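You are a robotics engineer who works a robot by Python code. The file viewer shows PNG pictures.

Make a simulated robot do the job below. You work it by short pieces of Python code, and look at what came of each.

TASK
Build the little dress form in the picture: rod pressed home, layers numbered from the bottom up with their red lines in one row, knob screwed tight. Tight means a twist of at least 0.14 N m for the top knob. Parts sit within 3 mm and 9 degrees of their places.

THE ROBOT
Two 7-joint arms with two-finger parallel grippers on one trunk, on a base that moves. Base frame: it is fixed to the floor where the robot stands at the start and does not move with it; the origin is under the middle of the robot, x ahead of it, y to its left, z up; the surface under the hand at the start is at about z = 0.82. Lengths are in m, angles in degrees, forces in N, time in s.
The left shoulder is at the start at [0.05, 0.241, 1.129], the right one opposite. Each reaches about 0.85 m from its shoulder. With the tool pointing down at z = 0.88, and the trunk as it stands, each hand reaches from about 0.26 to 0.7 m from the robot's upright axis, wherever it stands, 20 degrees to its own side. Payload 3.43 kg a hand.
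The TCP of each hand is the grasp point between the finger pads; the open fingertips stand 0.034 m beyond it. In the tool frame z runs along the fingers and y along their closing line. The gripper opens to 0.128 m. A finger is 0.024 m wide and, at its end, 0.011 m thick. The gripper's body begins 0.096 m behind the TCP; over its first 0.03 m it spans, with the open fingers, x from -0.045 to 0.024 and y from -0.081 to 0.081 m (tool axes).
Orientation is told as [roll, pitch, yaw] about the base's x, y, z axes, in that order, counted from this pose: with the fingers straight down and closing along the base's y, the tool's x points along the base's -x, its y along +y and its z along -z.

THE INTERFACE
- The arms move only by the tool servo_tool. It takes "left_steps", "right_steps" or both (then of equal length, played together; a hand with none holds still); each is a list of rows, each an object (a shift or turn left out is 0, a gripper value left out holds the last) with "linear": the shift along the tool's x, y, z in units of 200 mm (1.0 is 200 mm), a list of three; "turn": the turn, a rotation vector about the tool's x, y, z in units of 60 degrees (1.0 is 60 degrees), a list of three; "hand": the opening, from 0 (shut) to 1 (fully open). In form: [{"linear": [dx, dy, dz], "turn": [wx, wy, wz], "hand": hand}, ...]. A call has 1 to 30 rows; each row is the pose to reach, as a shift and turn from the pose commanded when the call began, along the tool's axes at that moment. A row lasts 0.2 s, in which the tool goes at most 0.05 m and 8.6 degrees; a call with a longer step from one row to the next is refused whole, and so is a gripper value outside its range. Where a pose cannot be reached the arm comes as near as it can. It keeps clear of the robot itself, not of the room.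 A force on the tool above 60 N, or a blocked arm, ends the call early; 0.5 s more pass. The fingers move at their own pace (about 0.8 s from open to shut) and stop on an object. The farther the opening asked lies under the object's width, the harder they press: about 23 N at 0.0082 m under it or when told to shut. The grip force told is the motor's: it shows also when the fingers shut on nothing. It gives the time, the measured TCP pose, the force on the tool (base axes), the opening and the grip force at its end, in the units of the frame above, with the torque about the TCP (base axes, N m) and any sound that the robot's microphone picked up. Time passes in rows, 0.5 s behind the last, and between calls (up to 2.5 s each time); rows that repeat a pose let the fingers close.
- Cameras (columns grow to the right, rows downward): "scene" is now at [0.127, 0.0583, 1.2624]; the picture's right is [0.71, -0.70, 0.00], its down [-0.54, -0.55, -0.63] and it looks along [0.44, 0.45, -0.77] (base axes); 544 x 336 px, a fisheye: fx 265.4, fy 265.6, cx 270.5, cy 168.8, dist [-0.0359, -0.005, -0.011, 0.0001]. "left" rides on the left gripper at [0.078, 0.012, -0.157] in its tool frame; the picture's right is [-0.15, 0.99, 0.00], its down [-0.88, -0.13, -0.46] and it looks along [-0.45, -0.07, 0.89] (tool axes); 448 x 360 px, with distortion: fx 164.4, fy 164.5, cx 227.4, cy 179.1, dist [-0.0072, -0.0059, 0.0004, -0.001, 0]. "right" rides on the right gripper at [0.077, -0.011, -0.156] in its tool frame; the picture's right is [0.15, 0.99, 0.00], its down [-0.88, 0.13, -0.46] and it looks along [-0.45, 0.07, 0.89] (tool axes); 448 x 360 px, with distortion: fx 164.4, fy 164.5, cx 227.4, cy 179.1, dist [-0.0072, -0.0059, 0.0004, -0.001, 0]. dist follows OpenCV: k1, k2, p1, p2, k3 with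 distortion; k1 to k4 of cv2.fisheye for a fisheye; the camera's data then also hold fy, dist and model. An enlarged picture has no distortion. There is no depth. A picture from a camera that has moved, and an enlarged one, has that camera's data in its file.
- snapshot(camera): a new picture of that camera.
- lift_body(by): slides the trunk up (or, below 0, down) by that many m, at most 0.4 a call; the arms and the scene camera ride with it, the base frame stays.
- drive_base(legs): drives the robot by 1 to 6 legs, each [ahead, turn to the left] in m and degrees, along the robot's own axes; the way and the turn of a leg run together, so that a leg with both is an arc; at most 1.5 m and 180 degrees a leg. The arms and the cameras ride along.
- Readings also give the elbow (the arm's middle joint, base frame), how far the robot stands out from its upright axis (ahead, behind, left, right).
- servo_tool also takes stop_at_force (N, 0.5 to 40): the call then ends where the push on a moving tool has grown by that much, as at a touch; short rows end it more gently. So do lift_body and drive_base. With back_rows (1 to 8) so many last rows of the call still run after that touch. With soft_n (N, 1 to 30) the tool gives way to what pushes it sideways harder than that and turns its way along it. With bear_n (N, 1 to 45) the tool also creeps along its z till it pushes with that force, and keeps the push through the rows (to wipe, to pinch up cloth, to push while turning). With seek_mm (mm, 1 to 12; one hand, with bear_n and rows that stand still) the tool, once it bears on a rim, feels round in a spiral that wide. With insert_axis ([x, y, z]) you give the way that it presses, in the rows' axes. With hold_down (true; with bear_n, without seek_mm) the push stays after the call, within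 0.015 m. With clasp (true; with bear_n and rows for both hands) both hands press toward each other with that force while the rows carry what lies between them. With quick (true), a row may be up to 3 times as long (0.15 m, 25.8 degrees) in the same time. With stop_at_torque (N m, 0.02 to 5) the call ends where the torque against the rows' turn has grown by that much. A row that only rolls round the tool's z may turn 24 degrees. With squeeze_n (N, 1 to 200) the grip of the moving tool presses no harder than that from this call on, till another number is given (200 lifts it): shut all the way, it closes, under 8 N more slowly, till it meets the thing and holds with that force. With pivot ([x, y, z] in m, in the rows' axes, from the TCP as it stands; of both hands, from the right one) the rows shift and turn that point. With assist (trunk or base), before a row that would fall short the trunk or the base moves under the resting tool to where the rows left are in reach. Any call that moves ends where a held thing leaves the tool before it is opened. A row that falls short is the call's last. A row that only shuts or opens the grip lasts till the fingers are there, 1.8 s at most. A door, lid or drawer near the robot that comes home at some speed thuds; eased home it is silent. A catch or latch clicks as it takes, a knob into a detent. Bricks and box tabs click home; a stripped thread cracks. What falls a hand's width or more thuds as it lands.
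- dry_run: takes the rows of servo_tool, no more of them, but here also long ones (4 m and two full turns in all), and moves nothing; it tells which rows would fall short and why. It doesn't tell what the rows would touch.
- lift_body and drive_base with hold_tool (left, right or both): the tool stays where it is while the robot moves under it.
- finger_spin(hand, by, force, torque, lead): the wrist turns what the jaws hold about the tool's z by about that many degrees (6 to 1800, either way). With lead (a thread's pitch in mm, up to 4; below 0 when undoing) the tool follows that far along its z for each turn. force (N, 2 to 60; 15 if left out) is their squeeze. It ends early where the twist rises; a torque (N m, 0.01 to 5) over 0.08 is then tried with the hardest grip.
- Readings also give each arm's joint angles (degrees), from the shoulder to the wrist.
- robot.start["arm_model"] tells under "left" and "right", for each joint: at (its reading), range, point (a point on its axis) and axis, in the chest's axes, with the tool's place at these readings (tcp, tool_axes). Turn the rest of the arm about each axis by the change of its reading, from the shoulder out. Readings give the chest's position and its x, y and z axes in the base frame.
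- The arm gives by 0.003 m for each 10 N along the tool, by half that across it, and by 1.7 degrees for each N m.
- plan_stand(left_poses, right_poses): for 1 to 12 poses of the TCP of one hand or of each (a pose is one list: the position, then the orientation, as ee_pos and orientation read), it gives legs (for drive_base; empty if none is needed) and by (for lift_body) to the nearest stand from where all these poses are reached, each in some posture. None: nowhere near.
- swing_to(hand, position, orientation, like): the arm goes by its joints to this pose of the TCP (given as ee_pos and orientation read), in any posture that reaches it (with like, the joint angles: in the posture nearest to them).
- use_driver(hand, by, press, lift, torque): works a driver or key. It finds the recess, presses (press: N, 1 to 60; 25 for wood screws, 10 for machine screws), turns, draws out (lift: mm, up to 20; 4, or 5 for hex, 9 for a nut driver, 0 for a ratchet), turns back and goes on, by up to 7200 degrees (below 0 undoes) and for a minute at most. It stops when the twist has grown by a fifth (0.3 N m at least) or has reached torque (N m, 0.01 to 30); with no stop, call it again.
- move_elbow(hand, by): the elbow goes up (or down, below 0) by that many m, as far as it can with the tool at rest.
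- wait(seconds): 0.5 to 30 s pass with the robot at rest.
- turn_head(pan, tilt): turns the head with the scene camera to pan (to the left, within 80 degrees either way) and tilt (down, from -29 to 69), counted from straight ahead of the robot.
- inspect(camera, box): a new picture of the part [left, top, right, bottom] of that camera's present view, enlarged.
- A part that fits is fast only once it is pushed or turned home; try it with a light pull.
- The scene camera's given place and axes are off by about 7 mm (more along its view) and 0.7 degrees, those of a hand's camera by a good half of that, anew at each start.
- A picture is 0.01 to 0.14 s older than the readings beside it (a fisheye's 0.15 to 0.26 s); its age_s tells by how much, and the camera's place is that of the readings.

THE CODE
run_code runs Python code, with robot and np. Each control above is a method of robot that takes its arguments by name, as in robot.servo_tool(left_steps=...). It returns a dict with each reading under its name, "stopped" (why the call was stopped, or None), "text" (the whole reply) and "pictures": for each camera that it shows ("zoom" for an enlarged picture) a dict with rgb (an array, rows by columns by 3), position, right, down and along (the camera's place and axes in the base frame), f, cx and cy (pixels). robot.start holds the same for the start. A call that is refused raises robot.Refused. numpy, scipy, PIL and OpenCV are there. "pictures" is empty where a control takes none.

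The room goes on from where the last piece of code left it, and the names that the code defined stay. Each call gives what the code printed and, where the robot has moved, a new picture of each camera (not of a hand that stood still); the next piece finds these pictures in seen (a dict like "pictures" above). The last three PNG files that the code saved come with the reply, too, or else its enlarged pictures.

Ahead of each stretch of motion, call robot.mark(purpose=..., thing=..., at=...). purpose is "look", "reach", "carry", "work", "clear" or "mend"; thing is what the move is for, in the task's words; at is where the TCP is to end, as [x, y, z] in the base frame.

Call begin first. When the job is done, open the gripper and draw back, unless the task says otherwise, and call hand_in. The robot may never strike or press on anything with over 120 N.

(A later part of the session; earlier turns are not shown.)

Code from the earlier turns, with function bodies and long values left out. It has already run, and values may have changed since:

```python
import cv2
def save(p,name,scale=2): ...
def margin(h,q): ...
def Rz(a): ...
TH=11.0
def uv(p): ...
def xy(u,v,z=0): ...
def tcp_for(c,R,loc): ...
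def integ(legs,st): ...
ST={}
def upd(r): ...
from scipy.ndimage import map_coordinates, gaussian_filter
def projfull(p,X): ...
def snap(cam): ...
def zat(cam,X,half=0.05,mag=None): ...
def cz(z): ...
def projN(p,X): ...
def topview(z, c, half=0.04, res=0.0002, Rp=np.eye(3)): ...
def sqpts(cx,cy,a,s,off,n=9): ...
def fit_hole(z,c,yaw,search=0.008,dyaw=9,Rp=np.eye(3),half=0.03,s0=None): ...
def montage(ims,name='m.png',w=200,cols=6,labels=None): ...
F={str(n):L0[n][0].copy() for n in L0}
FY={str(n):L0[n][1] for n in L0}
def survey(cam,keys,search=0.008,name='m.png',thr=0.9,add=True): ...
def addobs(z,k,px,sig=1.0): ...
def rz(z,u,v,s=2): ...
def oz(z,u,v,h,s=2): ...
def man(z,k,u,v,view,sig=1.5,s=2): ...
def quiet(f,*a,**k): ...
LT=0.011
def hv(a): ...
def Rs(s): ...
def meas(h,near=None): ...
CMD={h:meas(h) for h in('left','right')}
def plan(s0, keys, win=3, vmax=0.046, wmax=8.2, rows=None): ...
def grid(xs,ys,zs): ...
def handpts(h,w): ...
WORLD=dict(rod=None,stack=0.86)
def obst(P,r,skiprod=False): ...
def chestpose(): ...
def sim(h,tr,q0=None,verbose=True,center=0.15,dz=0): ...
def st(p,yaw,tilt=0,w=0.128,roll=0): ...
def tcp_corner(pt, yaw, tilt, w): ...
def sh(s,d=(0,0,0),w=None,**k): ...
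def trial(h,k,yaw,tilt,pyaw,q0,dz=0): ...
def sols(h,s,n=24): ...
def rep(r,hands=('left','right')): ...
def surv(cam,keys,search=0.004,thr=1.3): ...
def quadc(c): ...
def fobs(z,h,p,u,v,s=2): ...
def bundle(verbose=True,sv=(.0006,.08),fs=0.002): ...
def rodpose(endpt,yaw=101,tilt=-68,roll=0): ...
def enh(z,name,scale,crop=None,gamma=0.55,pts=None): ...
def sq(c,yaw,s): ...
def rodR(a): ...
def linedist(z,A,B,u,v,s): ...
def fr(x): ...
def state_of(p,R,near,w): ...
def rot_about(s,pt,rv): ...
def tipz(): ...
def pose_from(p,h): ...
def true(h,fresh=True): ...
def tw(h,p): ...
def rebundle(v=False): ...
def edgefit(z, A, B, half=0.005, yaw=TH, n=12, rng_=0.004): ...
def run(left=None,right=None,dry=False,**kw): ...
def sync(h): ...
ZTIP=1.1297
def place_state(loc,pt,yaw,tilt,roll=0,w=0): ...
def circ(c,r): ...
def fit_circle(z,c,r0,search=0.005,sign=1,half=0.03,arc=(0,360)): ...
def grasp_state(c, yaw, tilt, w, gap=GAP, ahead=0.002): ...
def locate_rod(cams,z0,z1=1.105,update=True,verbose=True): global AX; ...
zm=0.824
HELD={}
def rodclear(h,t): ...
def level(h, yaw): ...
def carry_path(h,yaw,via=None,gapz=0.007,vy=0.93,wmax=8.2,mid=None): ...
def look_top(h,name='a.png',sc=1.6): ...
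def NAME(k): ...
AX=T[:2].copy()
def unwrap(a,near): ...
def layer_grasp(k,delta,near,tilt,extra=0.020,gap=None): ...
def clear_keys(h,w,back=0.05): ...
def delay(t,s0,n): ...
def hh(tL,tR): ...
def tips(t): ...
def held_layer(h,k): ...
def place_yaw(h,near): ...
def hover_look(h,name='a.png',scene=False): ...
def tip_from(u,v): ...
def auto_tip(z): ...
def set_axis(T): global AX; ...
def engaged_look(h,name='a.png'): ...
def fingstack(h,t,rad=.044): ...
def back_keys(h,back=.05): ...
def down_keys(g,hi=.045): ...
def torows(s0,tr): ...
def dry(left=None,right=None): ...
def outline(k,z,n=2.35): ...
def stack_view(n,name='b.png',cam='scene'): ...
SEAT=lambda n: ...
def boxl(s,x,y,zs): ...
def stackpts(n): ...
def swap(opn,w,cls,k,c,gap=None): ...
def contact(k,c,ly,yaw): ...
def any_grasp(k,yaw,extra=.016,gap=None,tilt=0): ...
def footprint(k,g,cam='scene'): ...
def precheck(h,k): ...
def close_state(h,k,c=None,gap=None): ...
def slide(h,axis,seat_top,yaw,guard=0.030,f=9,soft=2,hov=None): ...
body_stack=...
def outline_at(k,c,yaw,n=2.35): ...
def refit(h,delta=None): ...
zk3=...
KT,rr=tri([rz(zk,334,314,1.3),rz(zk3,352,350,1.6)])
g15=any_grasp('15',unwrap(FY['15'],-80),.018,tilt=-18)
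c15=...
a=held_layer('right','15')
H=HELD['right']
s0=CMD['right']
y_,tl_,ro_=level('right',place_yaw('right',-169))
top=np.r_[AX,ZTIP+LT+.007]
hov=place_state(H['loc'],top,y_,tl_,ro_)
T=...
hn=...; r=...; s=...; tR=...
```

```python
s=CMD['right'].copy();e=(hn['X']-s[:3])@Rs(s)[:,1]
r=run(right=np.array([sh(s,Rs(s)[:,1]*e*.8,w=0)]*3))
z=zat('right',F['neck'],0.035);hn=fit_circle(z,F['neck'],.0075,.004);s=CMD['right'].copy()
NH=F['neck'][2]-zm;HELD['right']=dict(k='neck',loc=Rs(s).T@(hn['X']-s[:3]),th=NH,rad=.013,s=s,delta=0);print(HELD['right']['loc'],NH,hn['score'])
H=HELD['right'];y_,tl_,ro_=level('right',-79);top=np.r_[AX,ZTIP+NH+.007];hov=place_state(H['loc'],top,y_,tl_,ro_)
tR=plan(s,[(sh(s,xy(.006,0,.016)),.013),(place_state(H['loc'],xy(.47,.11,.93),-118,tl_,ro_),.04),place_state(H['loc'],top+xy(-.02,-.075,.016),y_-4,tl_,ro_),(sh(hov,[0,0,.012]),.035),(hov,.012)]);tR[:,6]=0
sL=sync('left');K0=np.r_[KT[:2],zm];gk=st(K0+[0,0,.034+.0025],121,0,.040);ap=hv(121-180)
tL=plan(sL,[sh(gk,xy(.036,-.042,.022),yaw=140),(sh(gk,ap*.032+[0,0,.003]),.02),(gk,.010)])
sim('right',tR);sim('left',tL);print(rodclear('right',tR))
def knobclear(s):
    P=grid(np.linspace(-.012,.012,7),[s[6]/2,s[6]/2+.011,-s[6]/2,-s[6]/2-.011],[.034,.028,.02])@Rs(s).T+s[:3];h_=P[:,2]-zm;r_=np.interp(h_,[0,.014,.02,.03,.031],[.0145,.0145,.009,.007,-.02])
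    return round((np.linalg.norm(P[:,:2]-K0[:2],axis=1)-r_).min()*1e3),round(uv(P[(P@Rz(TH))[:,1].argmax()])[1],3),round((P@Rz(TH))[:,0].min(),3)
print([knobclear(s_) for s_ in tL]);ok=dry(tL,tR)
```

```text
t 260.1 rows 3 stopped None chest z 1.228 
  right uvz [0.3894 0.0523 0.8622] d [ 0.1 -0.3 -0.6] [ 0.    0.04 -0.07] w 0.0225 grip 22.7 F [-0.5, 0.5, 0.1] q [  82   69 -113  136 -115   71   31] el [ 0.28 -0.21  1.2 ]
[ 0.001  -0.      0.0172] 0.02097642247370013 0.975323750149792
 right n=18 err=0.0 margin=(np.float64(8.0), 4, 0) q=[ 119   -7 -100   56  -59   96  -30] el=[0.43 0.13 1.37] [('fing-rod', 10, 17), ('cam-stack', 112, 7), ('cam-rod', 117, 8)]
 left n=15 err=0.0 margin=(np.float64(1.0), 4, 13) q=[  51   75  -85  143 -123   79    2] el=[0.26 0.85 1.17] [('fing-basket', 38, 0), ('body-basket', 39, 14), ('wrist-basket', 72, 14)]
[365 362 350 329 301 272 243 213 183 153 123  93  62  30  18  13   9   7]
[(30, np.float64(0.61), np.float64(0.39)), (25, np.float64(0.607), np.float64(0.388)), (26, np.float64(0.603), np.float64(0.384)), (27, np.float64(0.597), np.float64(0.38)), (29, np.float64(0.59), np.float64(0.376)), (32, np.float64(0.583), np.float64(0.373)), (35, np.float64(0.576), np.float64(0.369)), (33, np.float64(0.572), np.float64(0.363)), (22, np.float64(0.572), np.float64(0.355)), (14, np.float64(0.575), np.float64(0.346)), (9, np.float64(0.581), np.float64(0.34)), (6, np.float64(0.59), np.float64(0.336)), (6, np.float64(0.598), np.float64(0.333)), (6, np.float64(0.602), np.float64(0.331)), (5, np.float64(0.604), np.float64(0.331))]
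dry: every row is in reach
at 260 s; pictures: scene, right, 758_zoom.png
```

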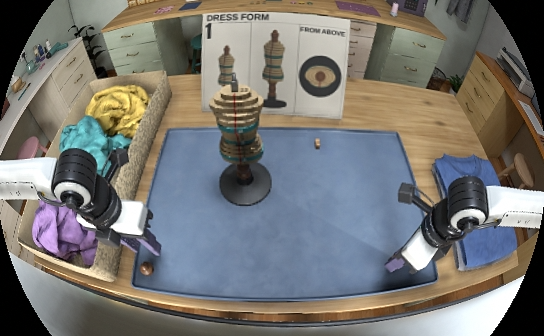

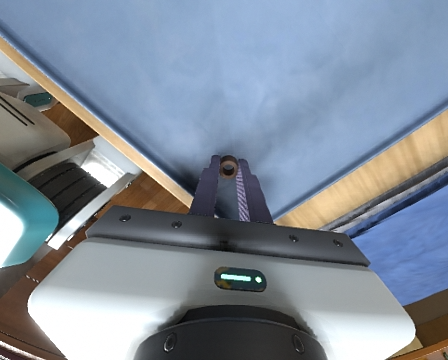

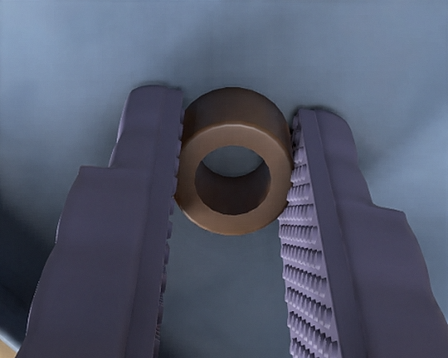

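```python
robot.mark(purpose='reach',thing='knob',at=list(map(float,gk[:3])))
robot.mark(purpose='carry',thing='neck',at=list(map(float,hov[:3])))
r=run(left=tL,right=tR)
s=CMD['right'];P=s[:3]+Rs(s)@HELD['right']['loc'];z=zat('right',P,0.03);hn=fit_circle(z,P,.0075,.002);print(uv(hn['X']-P)*1e3,uv(P-np.r_[AX,ZTIP])*1e3)
snap('scene');zs=zat('scene',np.r_[AX,ZTIP],0.03);zk4=zat('left',KT-[0,0,.012],0.035)
montage([enh(zs,None,1,pts=[circ(np.r_[AX,ZTIP],.002),circ(P-[0,0,NH],.012),circ(P,.012)],gamma=.8),enh(zk4,None,1.3,pts=[circ(KT,.002),circ(K0+[0,0,.014],.014),circ(K0,.012)],gamma=.8)],'a.png',560,2)
```

```text
t 264.2 rows 18 stopped None chest z 1.2326 
  left uvz [0.3642 0.5796 0.8617] d [ 0.2 -2.2  1.2] [0.23 0.24 0.17] w 0.0405 grip 0.1 F [-0.2, -0.4, 0.1] q [  84   72 -122  142 -122   70    8] el [0.29 0.85 1.21]
  right uvz [0.5929 0.3795 1.1754] d [ 1.2 -1.5  0.5] [-0.36 -0.15  0.1 ] w 0.0223 grip 22.9 F [-0.3, 0.3, 0.3] q [111  -6 -87  56 -72 102 -26] el [0.44 0.13 1.34]
[ 0.0136 -0.0313  0.    ] [ 1.2452 -1.4841 28.4905]
at 264 s; pictures: scene, right, left, a.png
```

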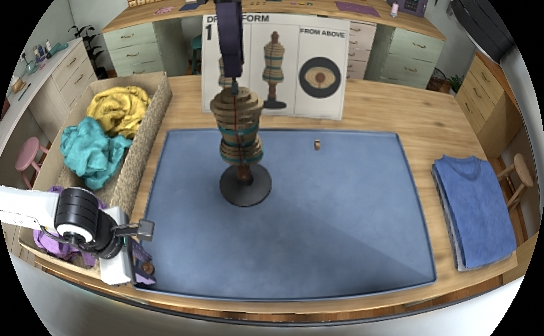

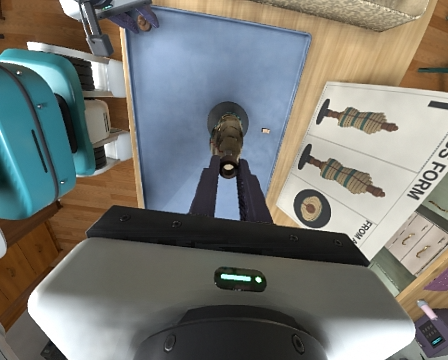

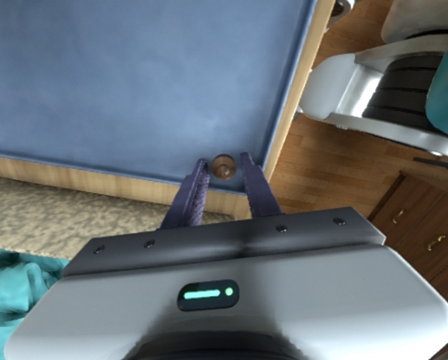

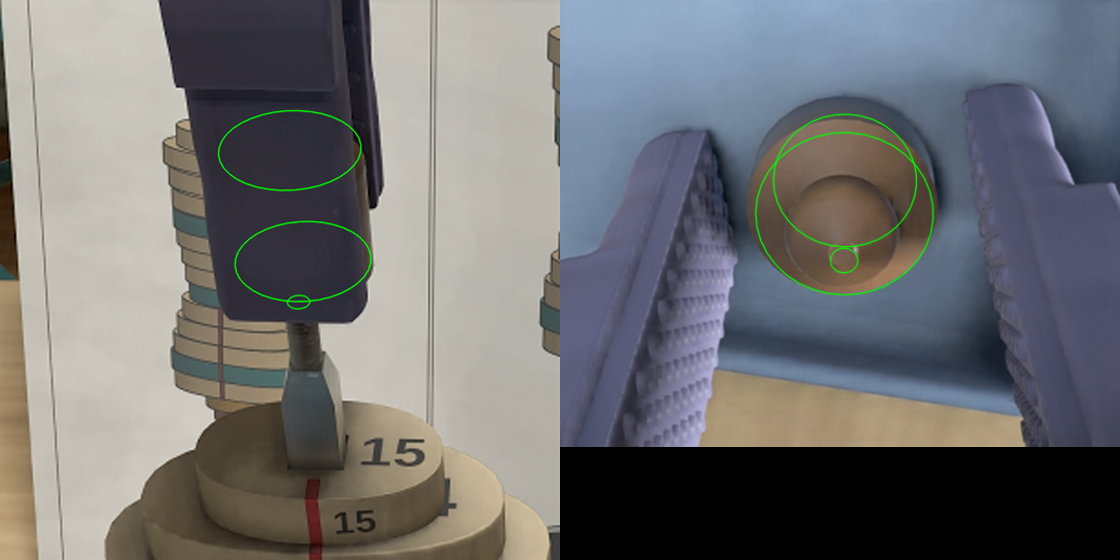

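```python
r=slide('right',xy(.5922,.3826)[:2],SEAT(15)+NH+.0003,-79,hov=hov)
if not r['stopped']:
    s=sync('left');zk4=zat('left',KT-[0,0,.012],0.035)
    hk=fit_circle(zk4,KT,.002,.002,half=.012);print('knob top',uv(hk['X']-KT)*1e3,hk['score'],hk['r'])
    Kx=hk['X'] if hk['score']>.5 and np.linalg.norm(hk['X']-KT)<.0015 else KT
    tgt=s.copy();tgt[:2]+=(Kx[:2]-s[:2])*.9;tgt[2]+=(zm+.002+.034-s[2])*.8;tgt[4:6]*=.3
    robot.mark(purpose='clear',thing='neck',at=list(map(float,CMD['right'][:3])))
    robot.mark(purpose='reach',thing='knob',at=list(map(float,tgt[:3])))
    r=run(left=np.array([sh(tgt,w=.036),sh(tgt,w=0),sh(tgt,w=0),sh(tgt,w=0)]),right=np.array([sh(CMD['right'],w=.05)]*4))
    zk4=zat('left',KT-[0,0,.012],0.03);snap('scene');zs=zat('scene',np.r_[AX,1.11],0.04)
    montage([zs['rgb'],enh(zk4,None,1.5,pts=[circ(KT,.002),circ(K0+[0,0,.012],.015)],gamma=.8)],'a.png',600,2)
```

```text
t 267.4 rows 11 stopped None chest z 1.2326 
  right uvz [0.5908 0.3819 1.136 ] d [-1.7  0.6  0.7] [ 0.16 -0.05 -0.02] w 0.0223 grip 22.9 F [1.2, -0.5, 0.3] q [108  -5 -89  61 -74  98 -24] el [0.46 0.12 1.33]
   in at [  -1.4    0.3 1118.8]
   part top at [0.5908 0.3829 1.1188] aimed 1.1181
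knob top [0.0451 0.7252 0.    ] 0.6157084881942635 0.0020558878963159322
t 269.0 rows 4 stopped None chest z 1.2328 
  left uvz [0.3649 0.5811 0.86  ] d [ 0.9 -1.3 -0.6] [ 0.04 -0.03 -0.4 ] w 0.029 grip 22.9 F [0.4, 0.6, 4.7] q [  84   72 -122  142 -123   70    8] el [0.29 0.85 1.21]
  right uvz [0.5905 0.3819 1.1363] d [-0.3 -0.   0.3] [ 0.   -0.01  0.02] w 0.0504 grip 0.1 F [0.3, -0.1, 0.2] q [108  -5 -89  61 -74  98 -24] el [0.46 0.12 1.33]
at 269 s; pictures: scene, right, left, a.png
```

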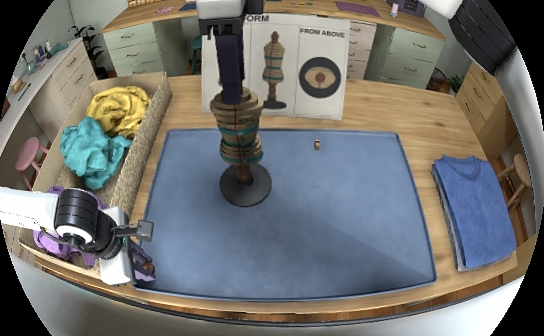

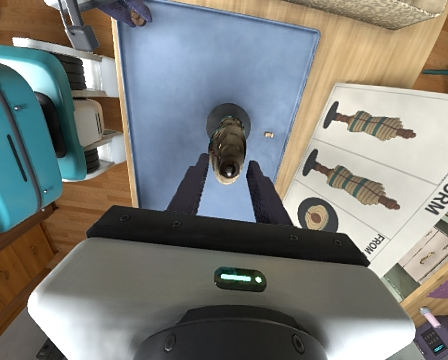

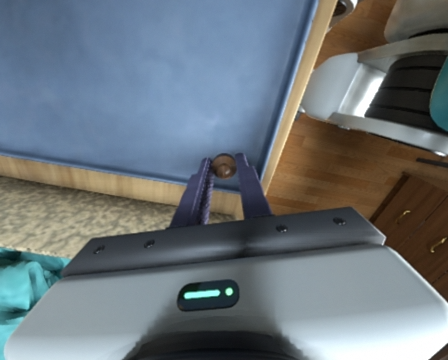

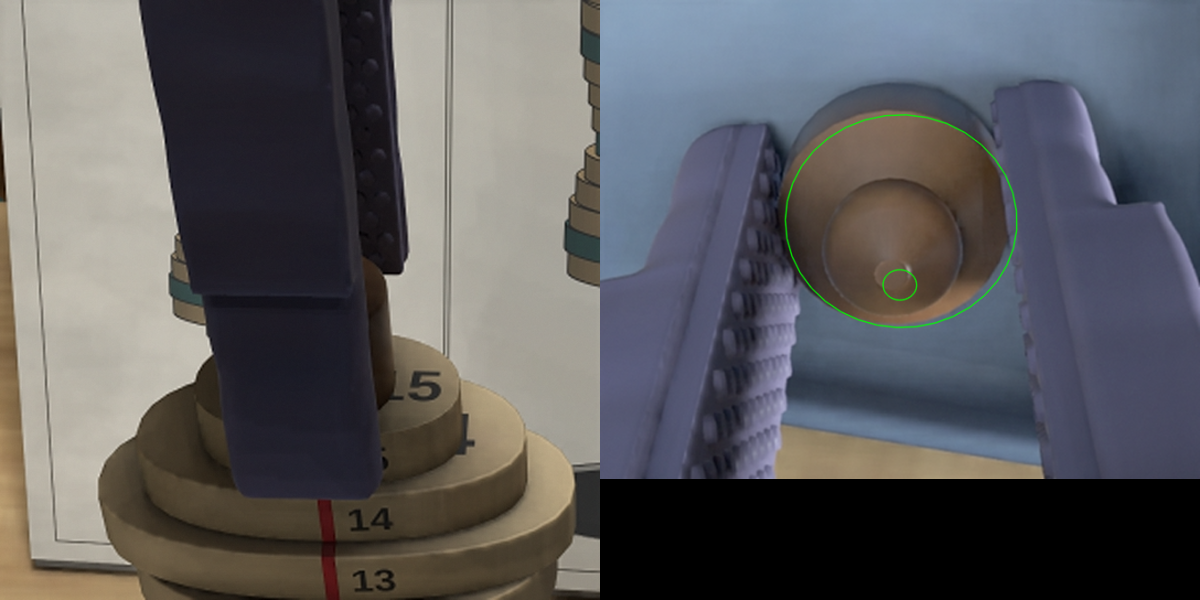

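```python
def knob_circles(z,K,hs=(.0115,.0215,.030)):
    out=[];ims=[]
    for h_,r_,arc in zip(hs,(.015,.0083,.002),((0,360),(0,360),(0,360))):
        c=fit_circle(z,np.r_[K[:2],zm+h_],r_,.0024,half=.02);out.append(c);ims.append(c['vis']);print('   h',h_,np.round(uv(c['X']-K)[:2]*1e3,2),'r',round(c['r']*1e3,2),'sc',round(c['score'],2),round(c['rms'],2))
    return out,ims
o1,i1=knob_circles(zk3,KT);o2,i2=knob_circles(zk4,KT)
montage([np.clip((i/255.)**.7*255,0,255).astype(np.uint8) for i in i1+i2],'a.png',330,3)
```

```text
h 0.0115 [-1.52  0.17] r 15.12 sc 0.92 0.17
   h 0.0215 [ 0.81 -0.2 ] r 8.0 sc 0.8 0.55
   h 0.03 [-0.07 -0.07] r 1.96 sc 0.91 0.03
   h 0.0115 [ 1.09 -0.07] r 15.09 sc 0.97 0.23
   h 0.0215 [ 1.12 -0.34] r 8.81 sc 0.79 0.37
   h 0.03 [ 1.08 -1.11] r 2.07 sc 0.71 0.14
at 269 s; pictures: a.png
```

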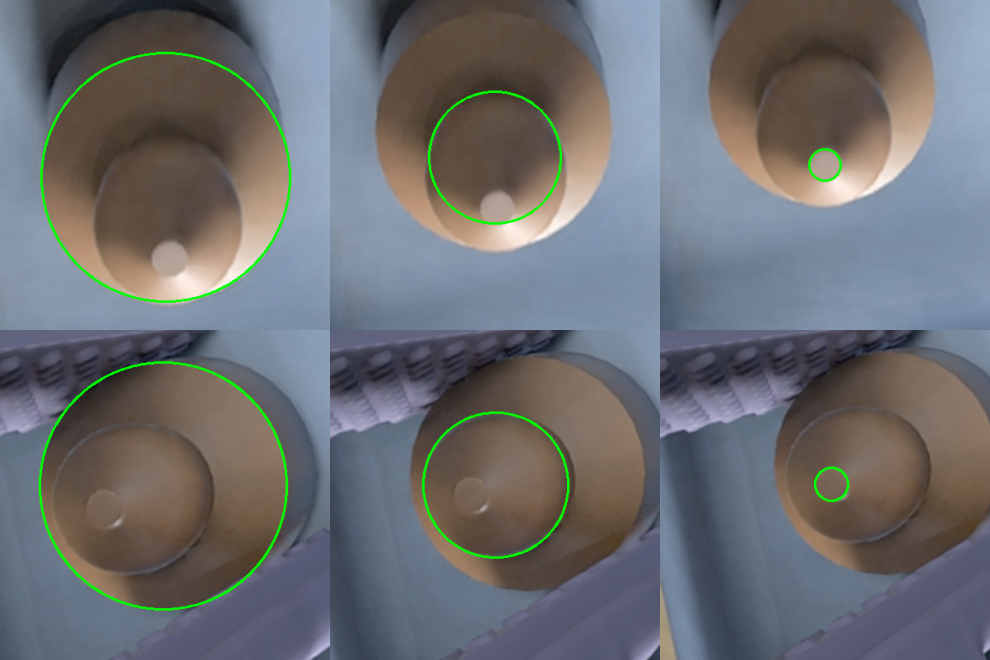

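```python
s=sync('left');Ktop=o2[2]['X'];Kbot=np.r_[Ktop[:2],zm]
HELD['left']=dict(k='knob',loc=Rs(s).T@(Kbot-s[:3]),th=0.,rad=.016,s=s.copy(),delta=0);H=HELD['left'];print(H['loc'],s)
WORLD['stack']=1.119;set_axis(xy(.5924,.3821)[:2])
y_,tl_,ro_=level('left',191);top=np.r_[AX,ZTIP+.008];hov=place_state(H['loc'],top,y_,tl_,ro_)
tL=plan(s,[(sh(s,xy(.008,-.003,.010)),.008),(place_state(H['loc'],xy(.42,.56,.875),130,tl_,ro_),.035),place_state(H['loc'],top+xy(-.04,.06,.016),184,tl_,ro_),(sh(hov,[0,0,.012]),.035),(hov,.012)]);tL[:,6]=0
sR=sync('right');vw=st(xy(.592,.275,1.05),-79,-58,.055)
tR=plan(sR,[(sh(sR,xy(0,-.02,.012)),.018),(sh(sR,xy(0,-.075,.015),tilt=-12),.03),vw]);tL=delay(tL,s,1)
sim('left',tL);sim('right',tR);print(rodclear('left',tL),[min(x[1] for x in body_stack(s_,15)) for s_ in tR],hh(tL,tR))
if dry(tL,tR):
    robot.mark(purpose='reach',thing='base of the dress form',at=list(map(float,vw[:3])))
    robot.mark(purpose='carry',thing='knob',at=list(map(float,hov[:3])))
    r=run(left=tL,right=tR)
    def knob_look(name='a.png'):
        s=sync('left');P=s[:3]+Rs(s)@HELD['left']['loc'];print('  knob bottom - tip',np.round(uv(P-np.r_[AX,ZTIP])*1e3,1));snap('scene');snap('right');ims=[];Z={}
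        for cam in('scene','right'):
            z=zat(cam,np.r_[AX,ZTIP],0.028);Z[cam]=z
            if z is not None: ims.append(enh(z,None,700/z['rgb'].shape[1],pts=[circ(np.r_[AX,ZTIP],.002),circ(P+[0,0,.014],.015),circ(np.r_[AX,1.118],.012)],gamma=.7))
        montage(ims,name,700,2);return Z,P
    Z,P=knob_look()
```

```text
[0.0004 0.0003 0.036 ] [  0.2474   0.64     0.86   121.2667   0.033   -0.3827   0.    ]
  axis [0.5924 0.3821]
 left n=18 err=0.0 margin=(np.float64(2.0), 4, 0) q=[ 121   18 -103   80  -61   93   61] el=[0.43 0.63 1.38] [('fing-rod', 9, 17), ('body-basket', 39, 0), ('cam-stack', 53, 7)]
 right n=12 err=0.0 margin=(np.float64(19.0), 2, 0) q=[ 70  45 -73  96 -58  55 -57] el=[ 0.37 -0.13  1.16] [('fing-rod', 17, 1), ('body-rod', 101, 0), ('body-stack', 110, 7)]
[279 278 275 266 249 226 202 178 154 130 106  82  56  26  19  14  10   8] [11, 13, 19, 28, 35, 33, 27, 26, 29, 35, 38, 39] [183 187 194 194 181 157 139 141 163 162 142 134 134 131 122 110 105 103]
dry: every row is in reach
t 272.9 rows 18 stopped None chest z 1.2306 
  left uvz [0.5907 0.3833 1.1715] d [-1.2  1.2 -2.2] [-0.3   0.17  0.55] w 0.029 grip 23.2 F [0.4, 0.2, 0.0] q [116  20 -95  81 -66  98  63] el [0.44 0.64 1.36]
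  right uvz [0.5954 0.2753 1.0499] d [ 3.4  0.3 -0.1] [-0.07  0.28 -0.16] w 0.0547 grip 0.1 F [-0.1, -0.5, -0.3] q [ 69  44 -70  96 -60  56 -56] el [ 0.38 -0.13  1.15]
  knob bottom - tip [-1.4  0.8  5.8]
at 273 s; pictures: scene, right, left, a.png
```

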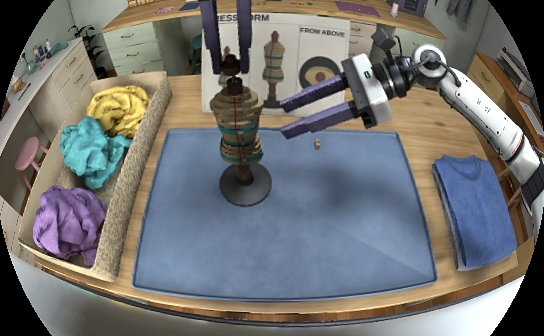

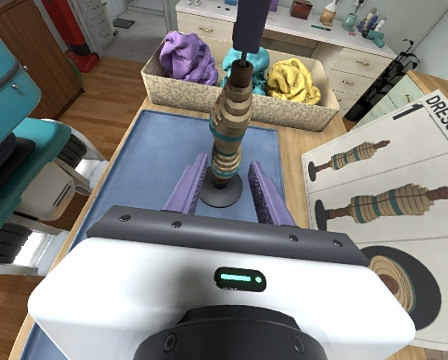

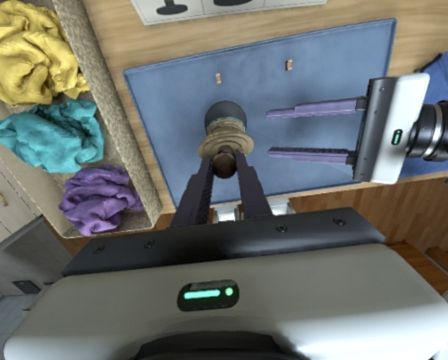

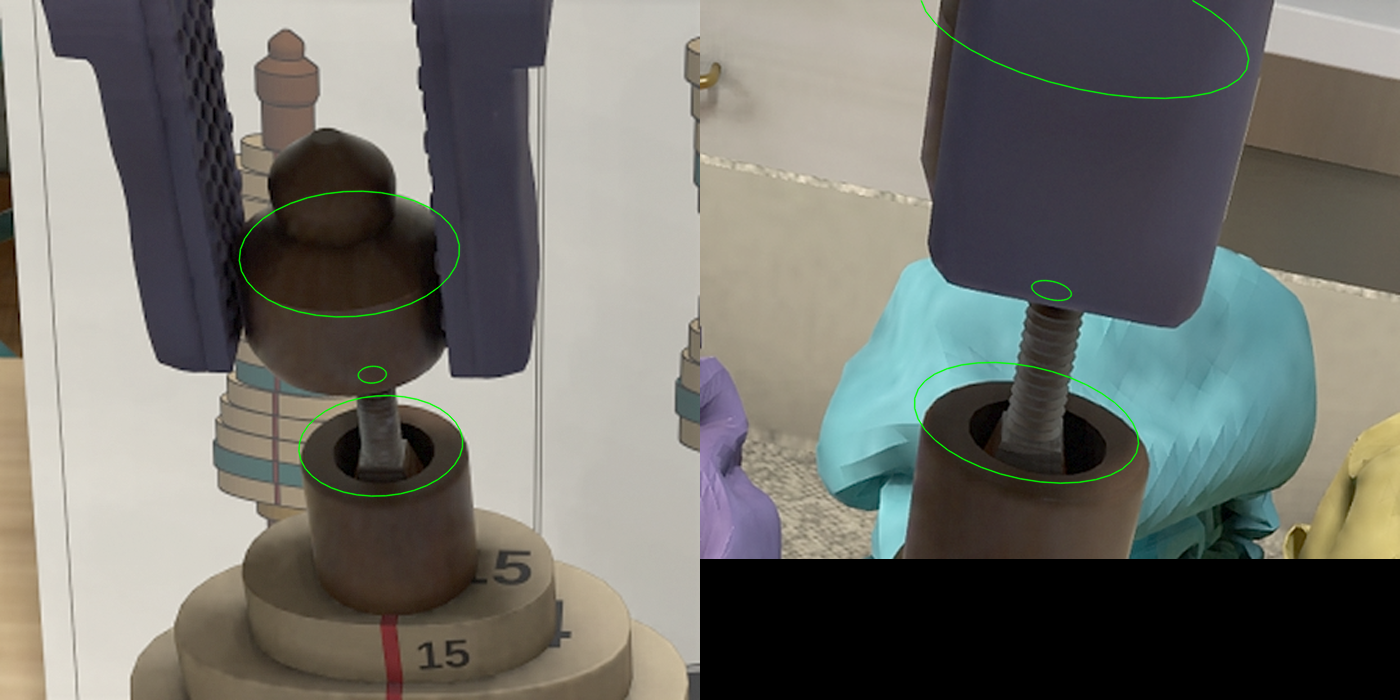

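```python
z=Z['right'];zz=np.arange(1.1165,1.128,.00002);ims=[]
prof=np.mean([map_coordinates(z['rgb'].astype(float).sum(2),projN(cz(z),np.c_[np.tile(AX+xy(.0005+du,-.0025)[:2],(len(zz),1)),zz])[:,::-1].T,order=1) for du in(-.0005,0,.0005)],0)
p_=prof-gaussian_filter(prof,40);ps=np.arange(.0007,.0022,.00001);pw=[abs((p_*np.hanning(len(p_))*np.exp(2j*np.pi*zz/p)).sum()) for p in ps];print('pitch',ps[np.argmax(pw)])
H=HELD['left'];s0=sync('left');P=s0[:3]+Rs(s0)@H['loc'];y_,tl_,ro_=level('left',191)
tgt=P+xy(.0004,-.0013)
def katz(z_): return place_state(H['loc'],np.r_[tgt[:2],z_],y_,tl_*.5,ro_*.5)
robot.mark(purpose='carry',thing='knob',at=list(map(float,katz(ZTIP-.003)[:3])))
zs=np.r_[P[2]-.0005,P[2]-.002,np.arange(P[2]-.0035,ZTIP-.0125,-.001)]
r=run(left=np.array([katz(z_) for z_ in zs]),stop_at_force=3)
Z,P=knob_look()
```

```text
pitch 0.0009900000000000009
t 275.4 rows 17 stopped stopped in row 10 (left hand): the force on the tool changed chest z 1.2306 
  left uvz [0.5915 0.3824 1.1642] d [ 0.5  0.6 10.2] [ 0.22  0.15 -0.18] w 0.029 grip 23.1 F [0.0, -0.8, -0.3] q [115  19 -95  81 -67  97  64] el [0.45 0.64 1.36]
  knob bottom - tip [-0.5  0.2 -1.5]
at 275 s; pictures: scene, left, a.png
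```

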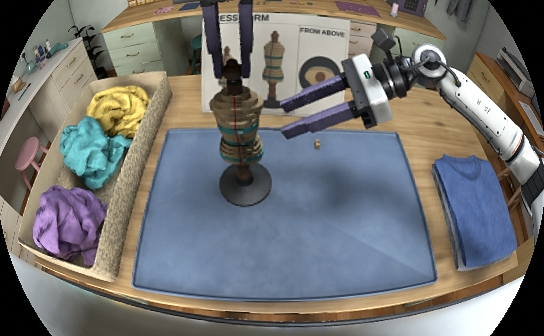

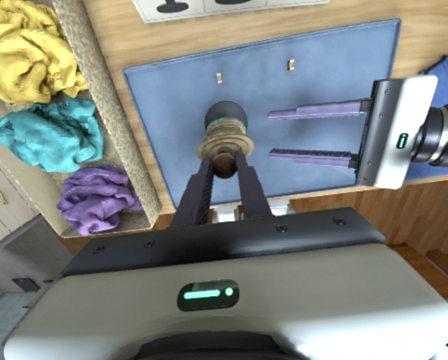

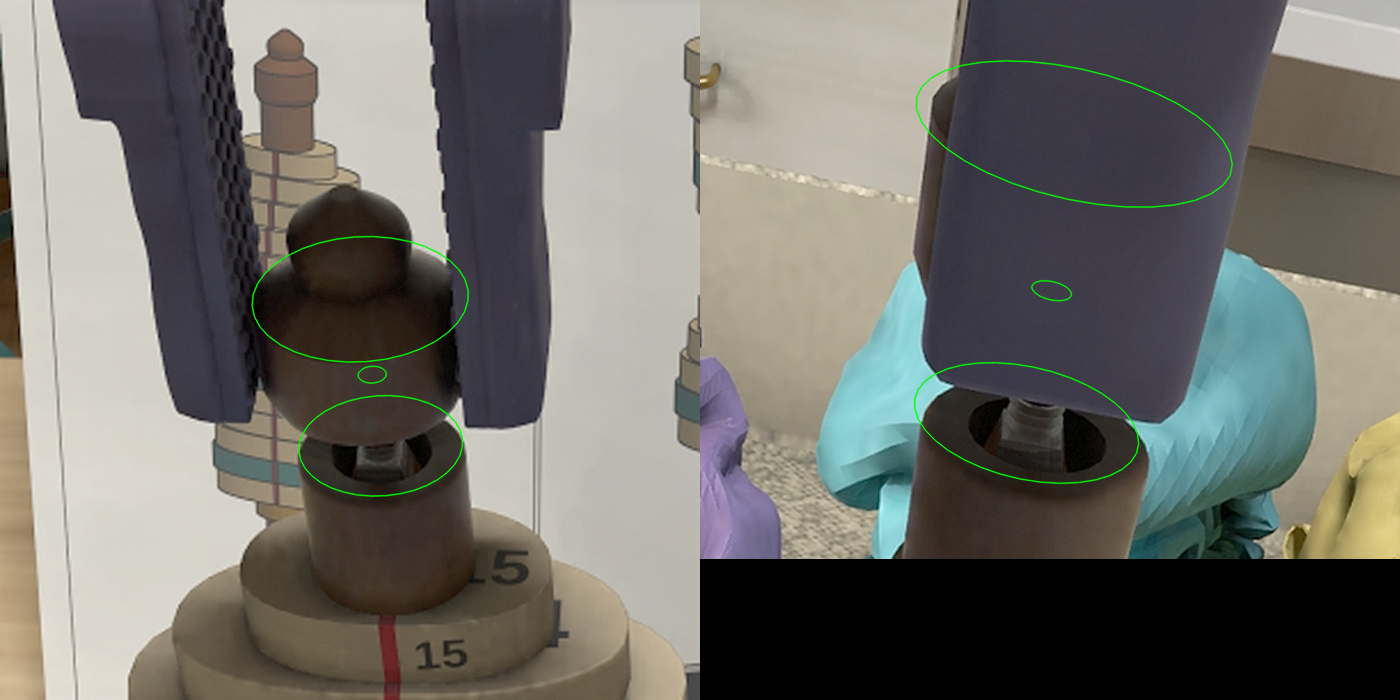

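```python
def after(r,h='left'):
    upd(r);print(r['text'].split('\n')[0],'|',[l for l in r['text'].split('\n') if l and not l.startswith(('time','right_','trunk','robot x','stands','chest','head','left_ee','left_or','left_elbow','right joints'))])
    s=true(h);s[6]=ST[h+'_width'];CMD[h]=s;print('  tcp',np.round(uv(s[:3]),4),np.round(s[3:6],2))
s0=sync('left')
robot.mark(purpose='work',thing='knob',at=list(map(float,s0[:3])))
angs=[0,0,8]+list(np.linspace(28,208,10))+[218,220]
r=robot.servo_tool(left_steps=[{'turn':[0,0,float(a)/60],'hand':0} for a in angs],bear_n=4,stop_at_torque=0.12)
after(r);CMD['left'][6]=0
Z,P=knob_look()
```

```text
time: 278.7 | ['left_ft_force: [2.3, -1.9, 3.4]', 'left_moment: [-0.06, 0.06, 0.0]', 'left_width: 0.0289', 'left_gripper_force: 22.9', 'left_joint angles: [101.8, 19.0, -76.3, 82.4, -81.0, 108.7, -152.1]', "left joints allow a turn about the tool's z of: [20.0, -330.0]"]
  tcp [0.5923 0.3824 1.1582] [331.07   0.03   0.28]
  knob bottom - tip [-0.2  0.9 -7.5]
at 279 s; pictures: scene, left, a.png
```

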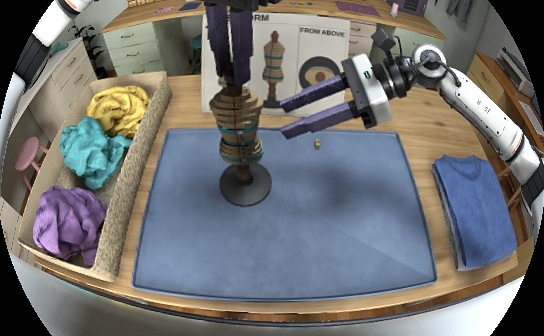

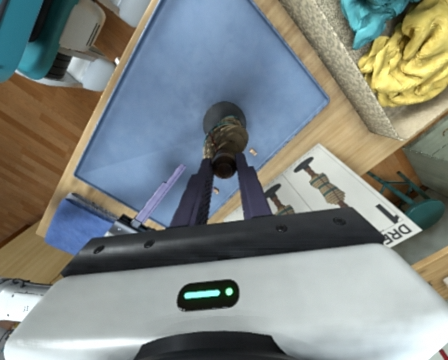

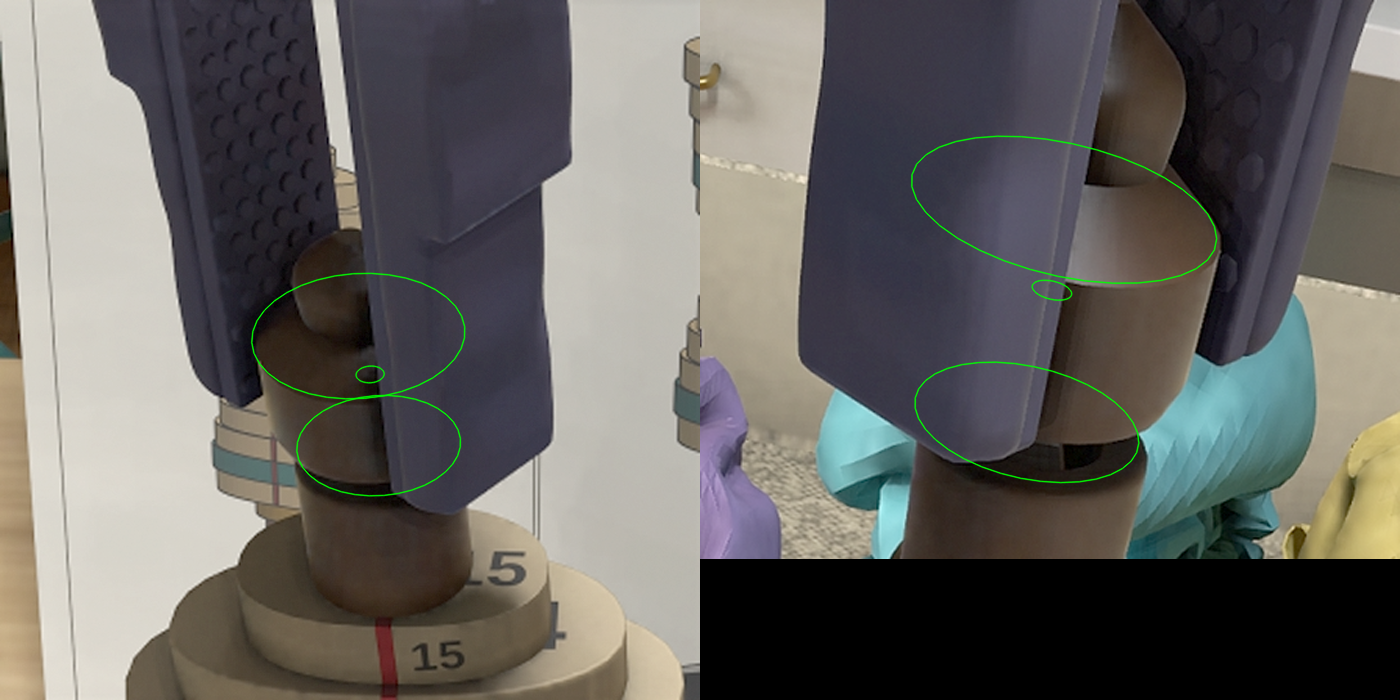

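```python
sR=sync('right');sync('left')
gb=tcp_corner(np.r_[AX,.848]+xy(0,.004),-79,-58,.060);ax_=Rs(gb)[:,2]
tR=plan(sR,[sh(gb,-ax_*.075+[0,0,.02]),(sh(gb,-ax_*.03),.025),(gb,.012)],vmax=.04)
sim('right',tR);print([min(x[1] for x in body_stack(s_,15)) for s_ in tR],tips(tR)[-6:])
if dry(right=tR):
    robot.mark(purpose='reach',thing='base of the dress form',at=list(map(float,gb[:3])))
    r=run(right=tR);s=CMD['right'];low=s[:3]+Rs(s)@[-.012,0,.034];print('corner',np.round(uv(low-np.r_[AX,0]),4))
    print('left',np.round(uv(true('left')[:3]),4),ST['left_ft_force'])
    z=zat('right',np.r_[AX,.853],0.045);snap('scene');zs=zat('scene',np.r_[AX,.853],0.05);montage([z['rgb'],zs['rgb']],'a.png',500,2)
```

```text
right n=11 err=0.0 margin=(np.float64(49.0), 2, 9) q=[ 50  26 -72  79 -72  46 -67] el=[ 0.38 -0.04  1.05] [('fing-rod', 24, 9), ('body-stack', 42, 10), ('cam-stack', 49, 10)]
[38, 36, 30, 17, 15, 24, 28, 30, 29, 29, 30] [[0.592 0.352 0.891]
 [0.592 0.366 0.878]
 [0.592 0.378 0.868]
 [0.592 0.386 0.862]
 [0.592 0.391 0.859]
 [0.592 0.392 0.858]]
dry: every row is in reach
t 281.2 rows 11 stopped None chest z 1.2306 
  right uvz [0.5897 0.3636 0.8778] d [-2.7 -0.1  1.6] [-0.33  0.01 -0.24] w 0.0598 grip 0.1 F [-0.3, 0.0, 0.2] q [ 53  27 -76  80 -68  43 -68] el [ 0.39 -0.05  1.06]
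corner [-0.0027  0.0039  0.8496]
left [0.5924 0.382  1.157 ] [0.7, -1.8, 4.2]
at 281 s; pictures: scene, right, a.png
```

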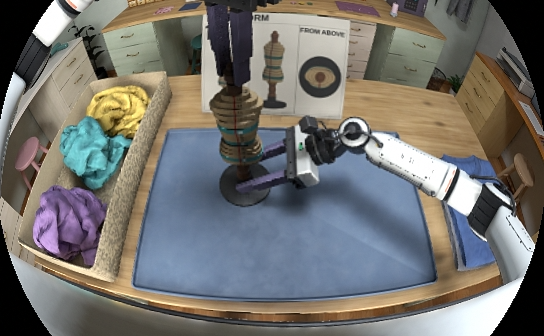

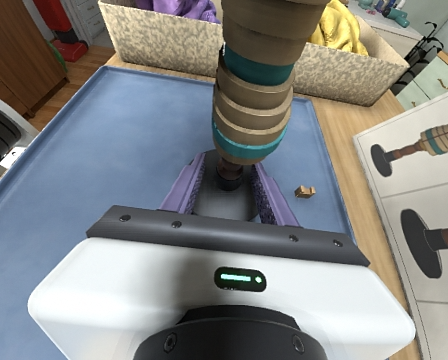

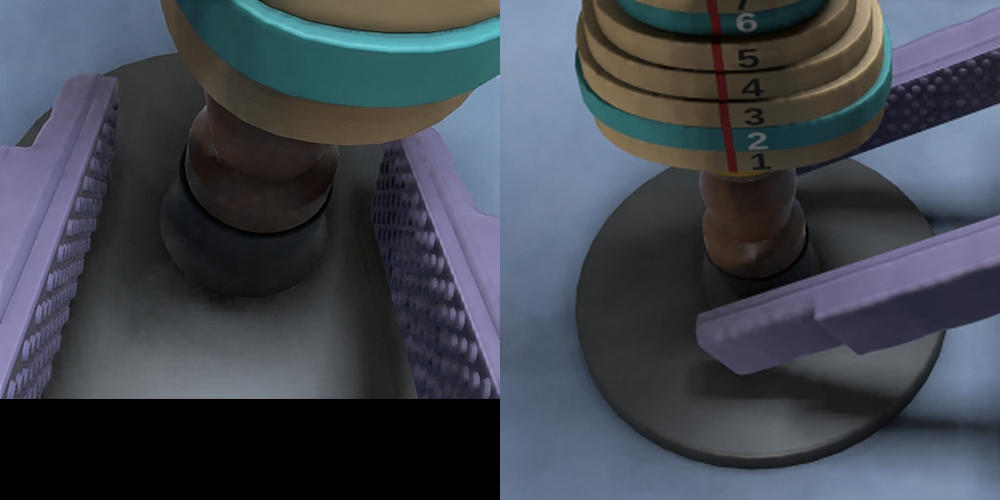

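```python
s=sh(CMD['right'],xy(.0021,0,-.0015))
r=run(right=np.array([sh(s,w=.046),sh(s,w=0),sh(s,w=0),sh(s,w=0)]));print(r['right_moment'])
robot.mark(purpose='work',thing='knob',at=list(map(float,CMD['left'][:3]-[0,0,.005])))
r=robot.finger_spin(hand='left',by=1800,force=15,torque=0.22,lead=1.0)
print(r['text']);upd(r);s=true('left');CMD['left']=s;print(np.round(uv(s[:3]),4),s[3:])
snap('scene');zs=zat('scene',np.r_[AX,1.12],0.035);save(zs,'a.png',1.3)
```

```text
t 282.3 rows 4 stopped None chest z 1.2307 
  right uvz [0.5917 0.3623 0.8751] d [-0.1 -1.3 -1.2] [-0.04 -0.12 -0.21] w 0.0345 grip 23.1 F [-2.6, -1.6, 2.0] q [ 53  27 -76  79 -68  44 -69] el [ 0.39 -0.05  1.06]
[0.03, -0.02, -0.14]
time: 350.3
left_ee_pos: [0.5102, 0.4881, 1.1634]
left_orientation: [0.1, 0.3, -29.5]
left_ft_force: [0.1, 0.0, -0.3]
left_mean force: [-0.08, -0.02, 0.45]
left_moment: [-0.01, -0.03, 0.03]
left_width: 0.0451
left_gripper_force: 0.1
left_joint angles: [98.1, 17.3, -70.1, 81.3, -85.3, 113.4, -152.6]
left_elbow: [0.3426, 0.7065, 1.2808]
right_ee_pos: [0.513, 0.4687, 0.8764]
right_orientation: [-0.3, 57.8, -79.4]
right_ft_force: [-0.9, -0.9, -7.9]
right_mean force: [-0.51, -0.7, -7.48]
right_moment: [-0.14, -0.06, -0.01]
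right_width: 0.0345
right_gripper_force: 22.7
right_joint angles: [53.6, 26.8, -76.2, 78.9, -68.0, 43.8, -68.3]
right_elbow: [0.3906, 0.028, 1.0653]
trunk travel left (down, up): [-0.402, -0.001]
robot x, y, heading: [0.0511, 0.3403, 9.3]
stands out: [0.545, 0.28, 0.385, 0.433]
chest position: [0.0528, 0.3386, 1.2306]
chest axes: [[0.9864, 0.1645, -0.0005], [-0.1645, 0.9864, 0.0], [0.0005, 0.0001, 1.0]]
head pan, tilt: [3.0, 55.0]
fingers rolled: 1080.0
strokes: 7
[0.594  0.3818 1.162 ] [330.4759  -0.1223   0.2216   0.0451]
at 350 s; pictures: scene, right, left, a.png
```

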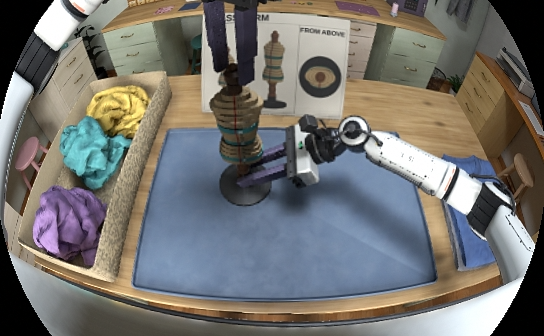

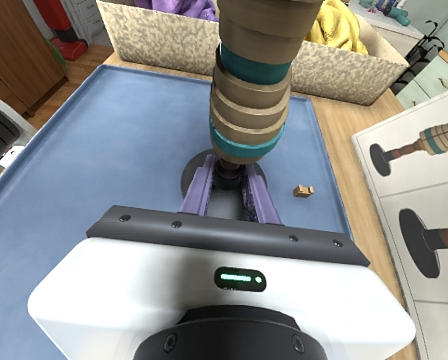

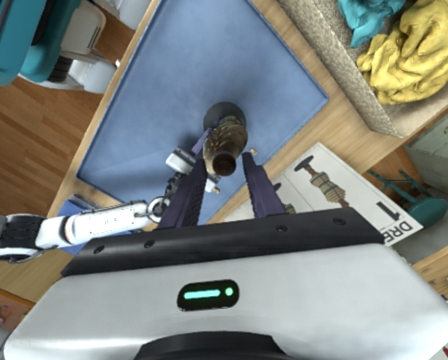

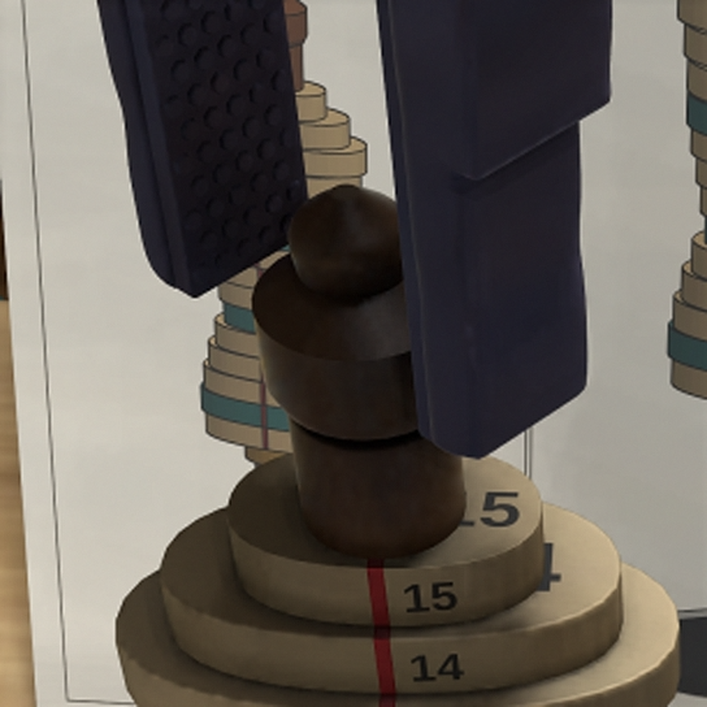

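```python
def knob_height(name='a.png'):
    snap('scene');zs=zat('scene',np.r_[AX,1.125],0.03)
    Rp=np.array([[0,0,1],hv(TH+90),hv(TH+180)]).T;ims=[]
    im=topview(zs,np.r_[AX,1.125]+hv(TH+180)*.015,.025,.0001,Rp);m=im.shape[0]//2;im=np.clip((im/255.)**.5*255,0,255).astype(np.uint8)
    for i in range(-24,25):
        cv2.line(im,(m-10,m-10*i),(m+(8 if i%5==0 else -2),m-10*i),(0,255,0),1)
        if i%5==0: cv2.putText(im,str(1125+i),(m+10,m-10*i+4),0,.4,(0,255,0),1)
    return im,zs
def front(zs):
    Rp=np.array([[0,0,1],hv(TH+90),hv(TH+180)]).T
    im=topview(zs,np.r_[AX,1.125]+hv(TH+180)*.015,.025,.0001,Rp);m=im.shape[0]//2;im=np.clip((im/255.)**.5*255,0,255).astype(np.uint8)
    for i in range(-24,25):
        cv2.line(im,(m-50,m-10*i),(m-(32 if i%5==0 else 42),m-10*i),(0,255,0),1)
        if i%5==0: cv2.putText(im,str(1125+i),(m-90,m-10*i+4),0,.4,(0,255,0),1)
    return im
snap('scene');zs=zat('scene',np.r_[AX,1.125],0.03)
montage([front(Z['scene']),front(zs)],'a.png',560,2)
sr=true('right');print(np.round(uv(sr[:3]),4),sr[3:])
zb_=zat('scene',np.r_[AX,.84],0.075);enh(zb_,'b.png',1.2,pts=[circ(np.r_[AX,zm+.001],.062)],gamma=.7)
```

```text
[0.5918 0.3639 0.8763] [-79.3488 -57.6861  -0.3575   0.0345]
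at 350 s; pictures: a.png, b.png
```

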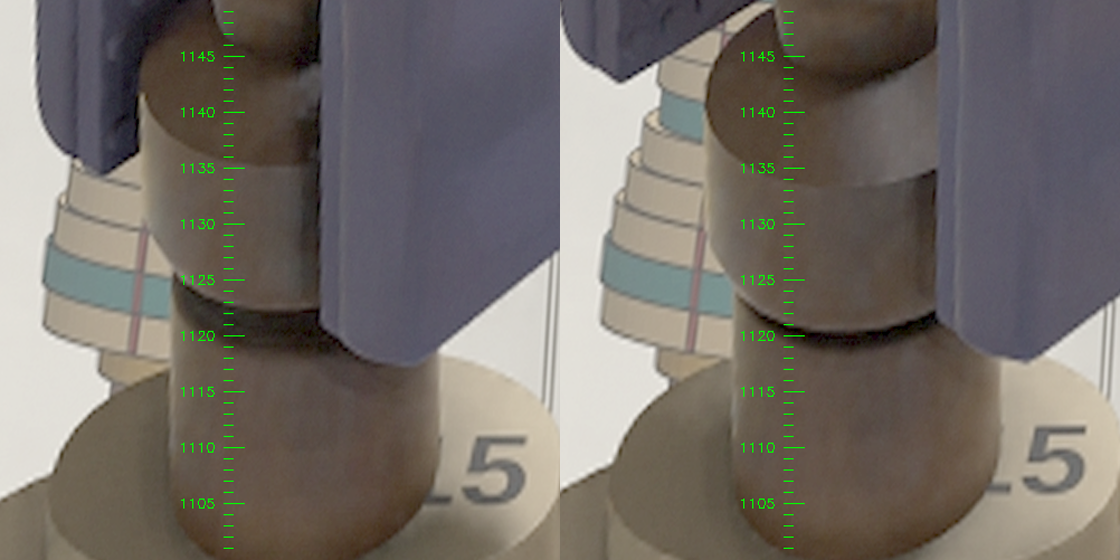

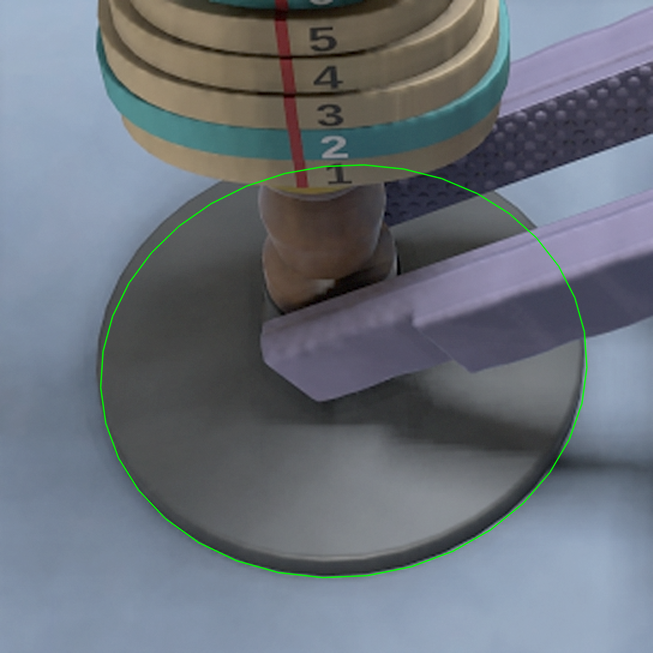

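```python
sL=sync('left');sR=sync('right');sL[6]=.045;CMD['left'][6]=.045;CMD['right'][6]=0
tl=sL.copy();tl[:2]+=(xy(.5925,.3821)[:2]-sL[:2])*.8;tl[2]=1.1562
tr=sh(sR,[0,0,-.002],w=0)
r=run(left=np.array([(sL+tl)/2,tl]),right=np.array([(sh(sR,w=0)+tr)/2,tr]))
robot.mark(purpose='work',thing='knob',at=list(map(float,CMD['left'][:3]-[0,0,.003])))
r=robot.finger_spin(hand='left',by=1300,force=15,torque=0.22,lead=1.0)
after(r);print(r['right_ft_force'],r['right_moment'])
snap('scene');zs2=zat('scene',np.r_[AX,1.125],0.03);montage([front(zs),front(zs2)],'a.png',560,2)
```

```text
t 351.0 rows 2 stopped None chest z 1.2274 
  left uvz [0.5914 0.3818 1.1555] d [-1.4 -0.2 -0.7] [ 0.02 -0.05  0.06] w 0.0451 grip 0.1 F [-0.1, 0.4, -0.3] q [ 100   18  -74   82  -83  110 -152] el [0.46 0.63 1.29]
  right uvz [0.5918 0.3639 0.8763] d [ 0. -0.  2.] [ 0.   -0.07 -0.  ] w 0.0345 grip 23.2 F [-1.9, -1.1, -5.1] q [ 54  27 -76  79 -68  44 -68] el [ 0.39 -0.05  1.06]
time: 373.5 | ['left_ft_force: [0.6, 0.8, 1.0]', 'left_mean force: [-0.04, 0.02, -0.11]', 'left_moment: [-0.02, -0.01, -0.02]', 'left_width: 0.0449', 'left_gripper_force: 0.0', 'left_joint angles: [100.0, 18.2, -73.9, 81.9, -82.7, 110.7, -105.6]', 'fingers rolled: 140.0', 'strokes: 3', 'stopped: the twist at the wrist rose to the torque asked for']
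  tcp [0.593  0.3804 1.155 ] [377.58  -0.16   0.37]
[-0.5, 1.2, 0.6] [0.01, 0.02, 0.0]
at 374 s; pictures: scene, left, a.png
```

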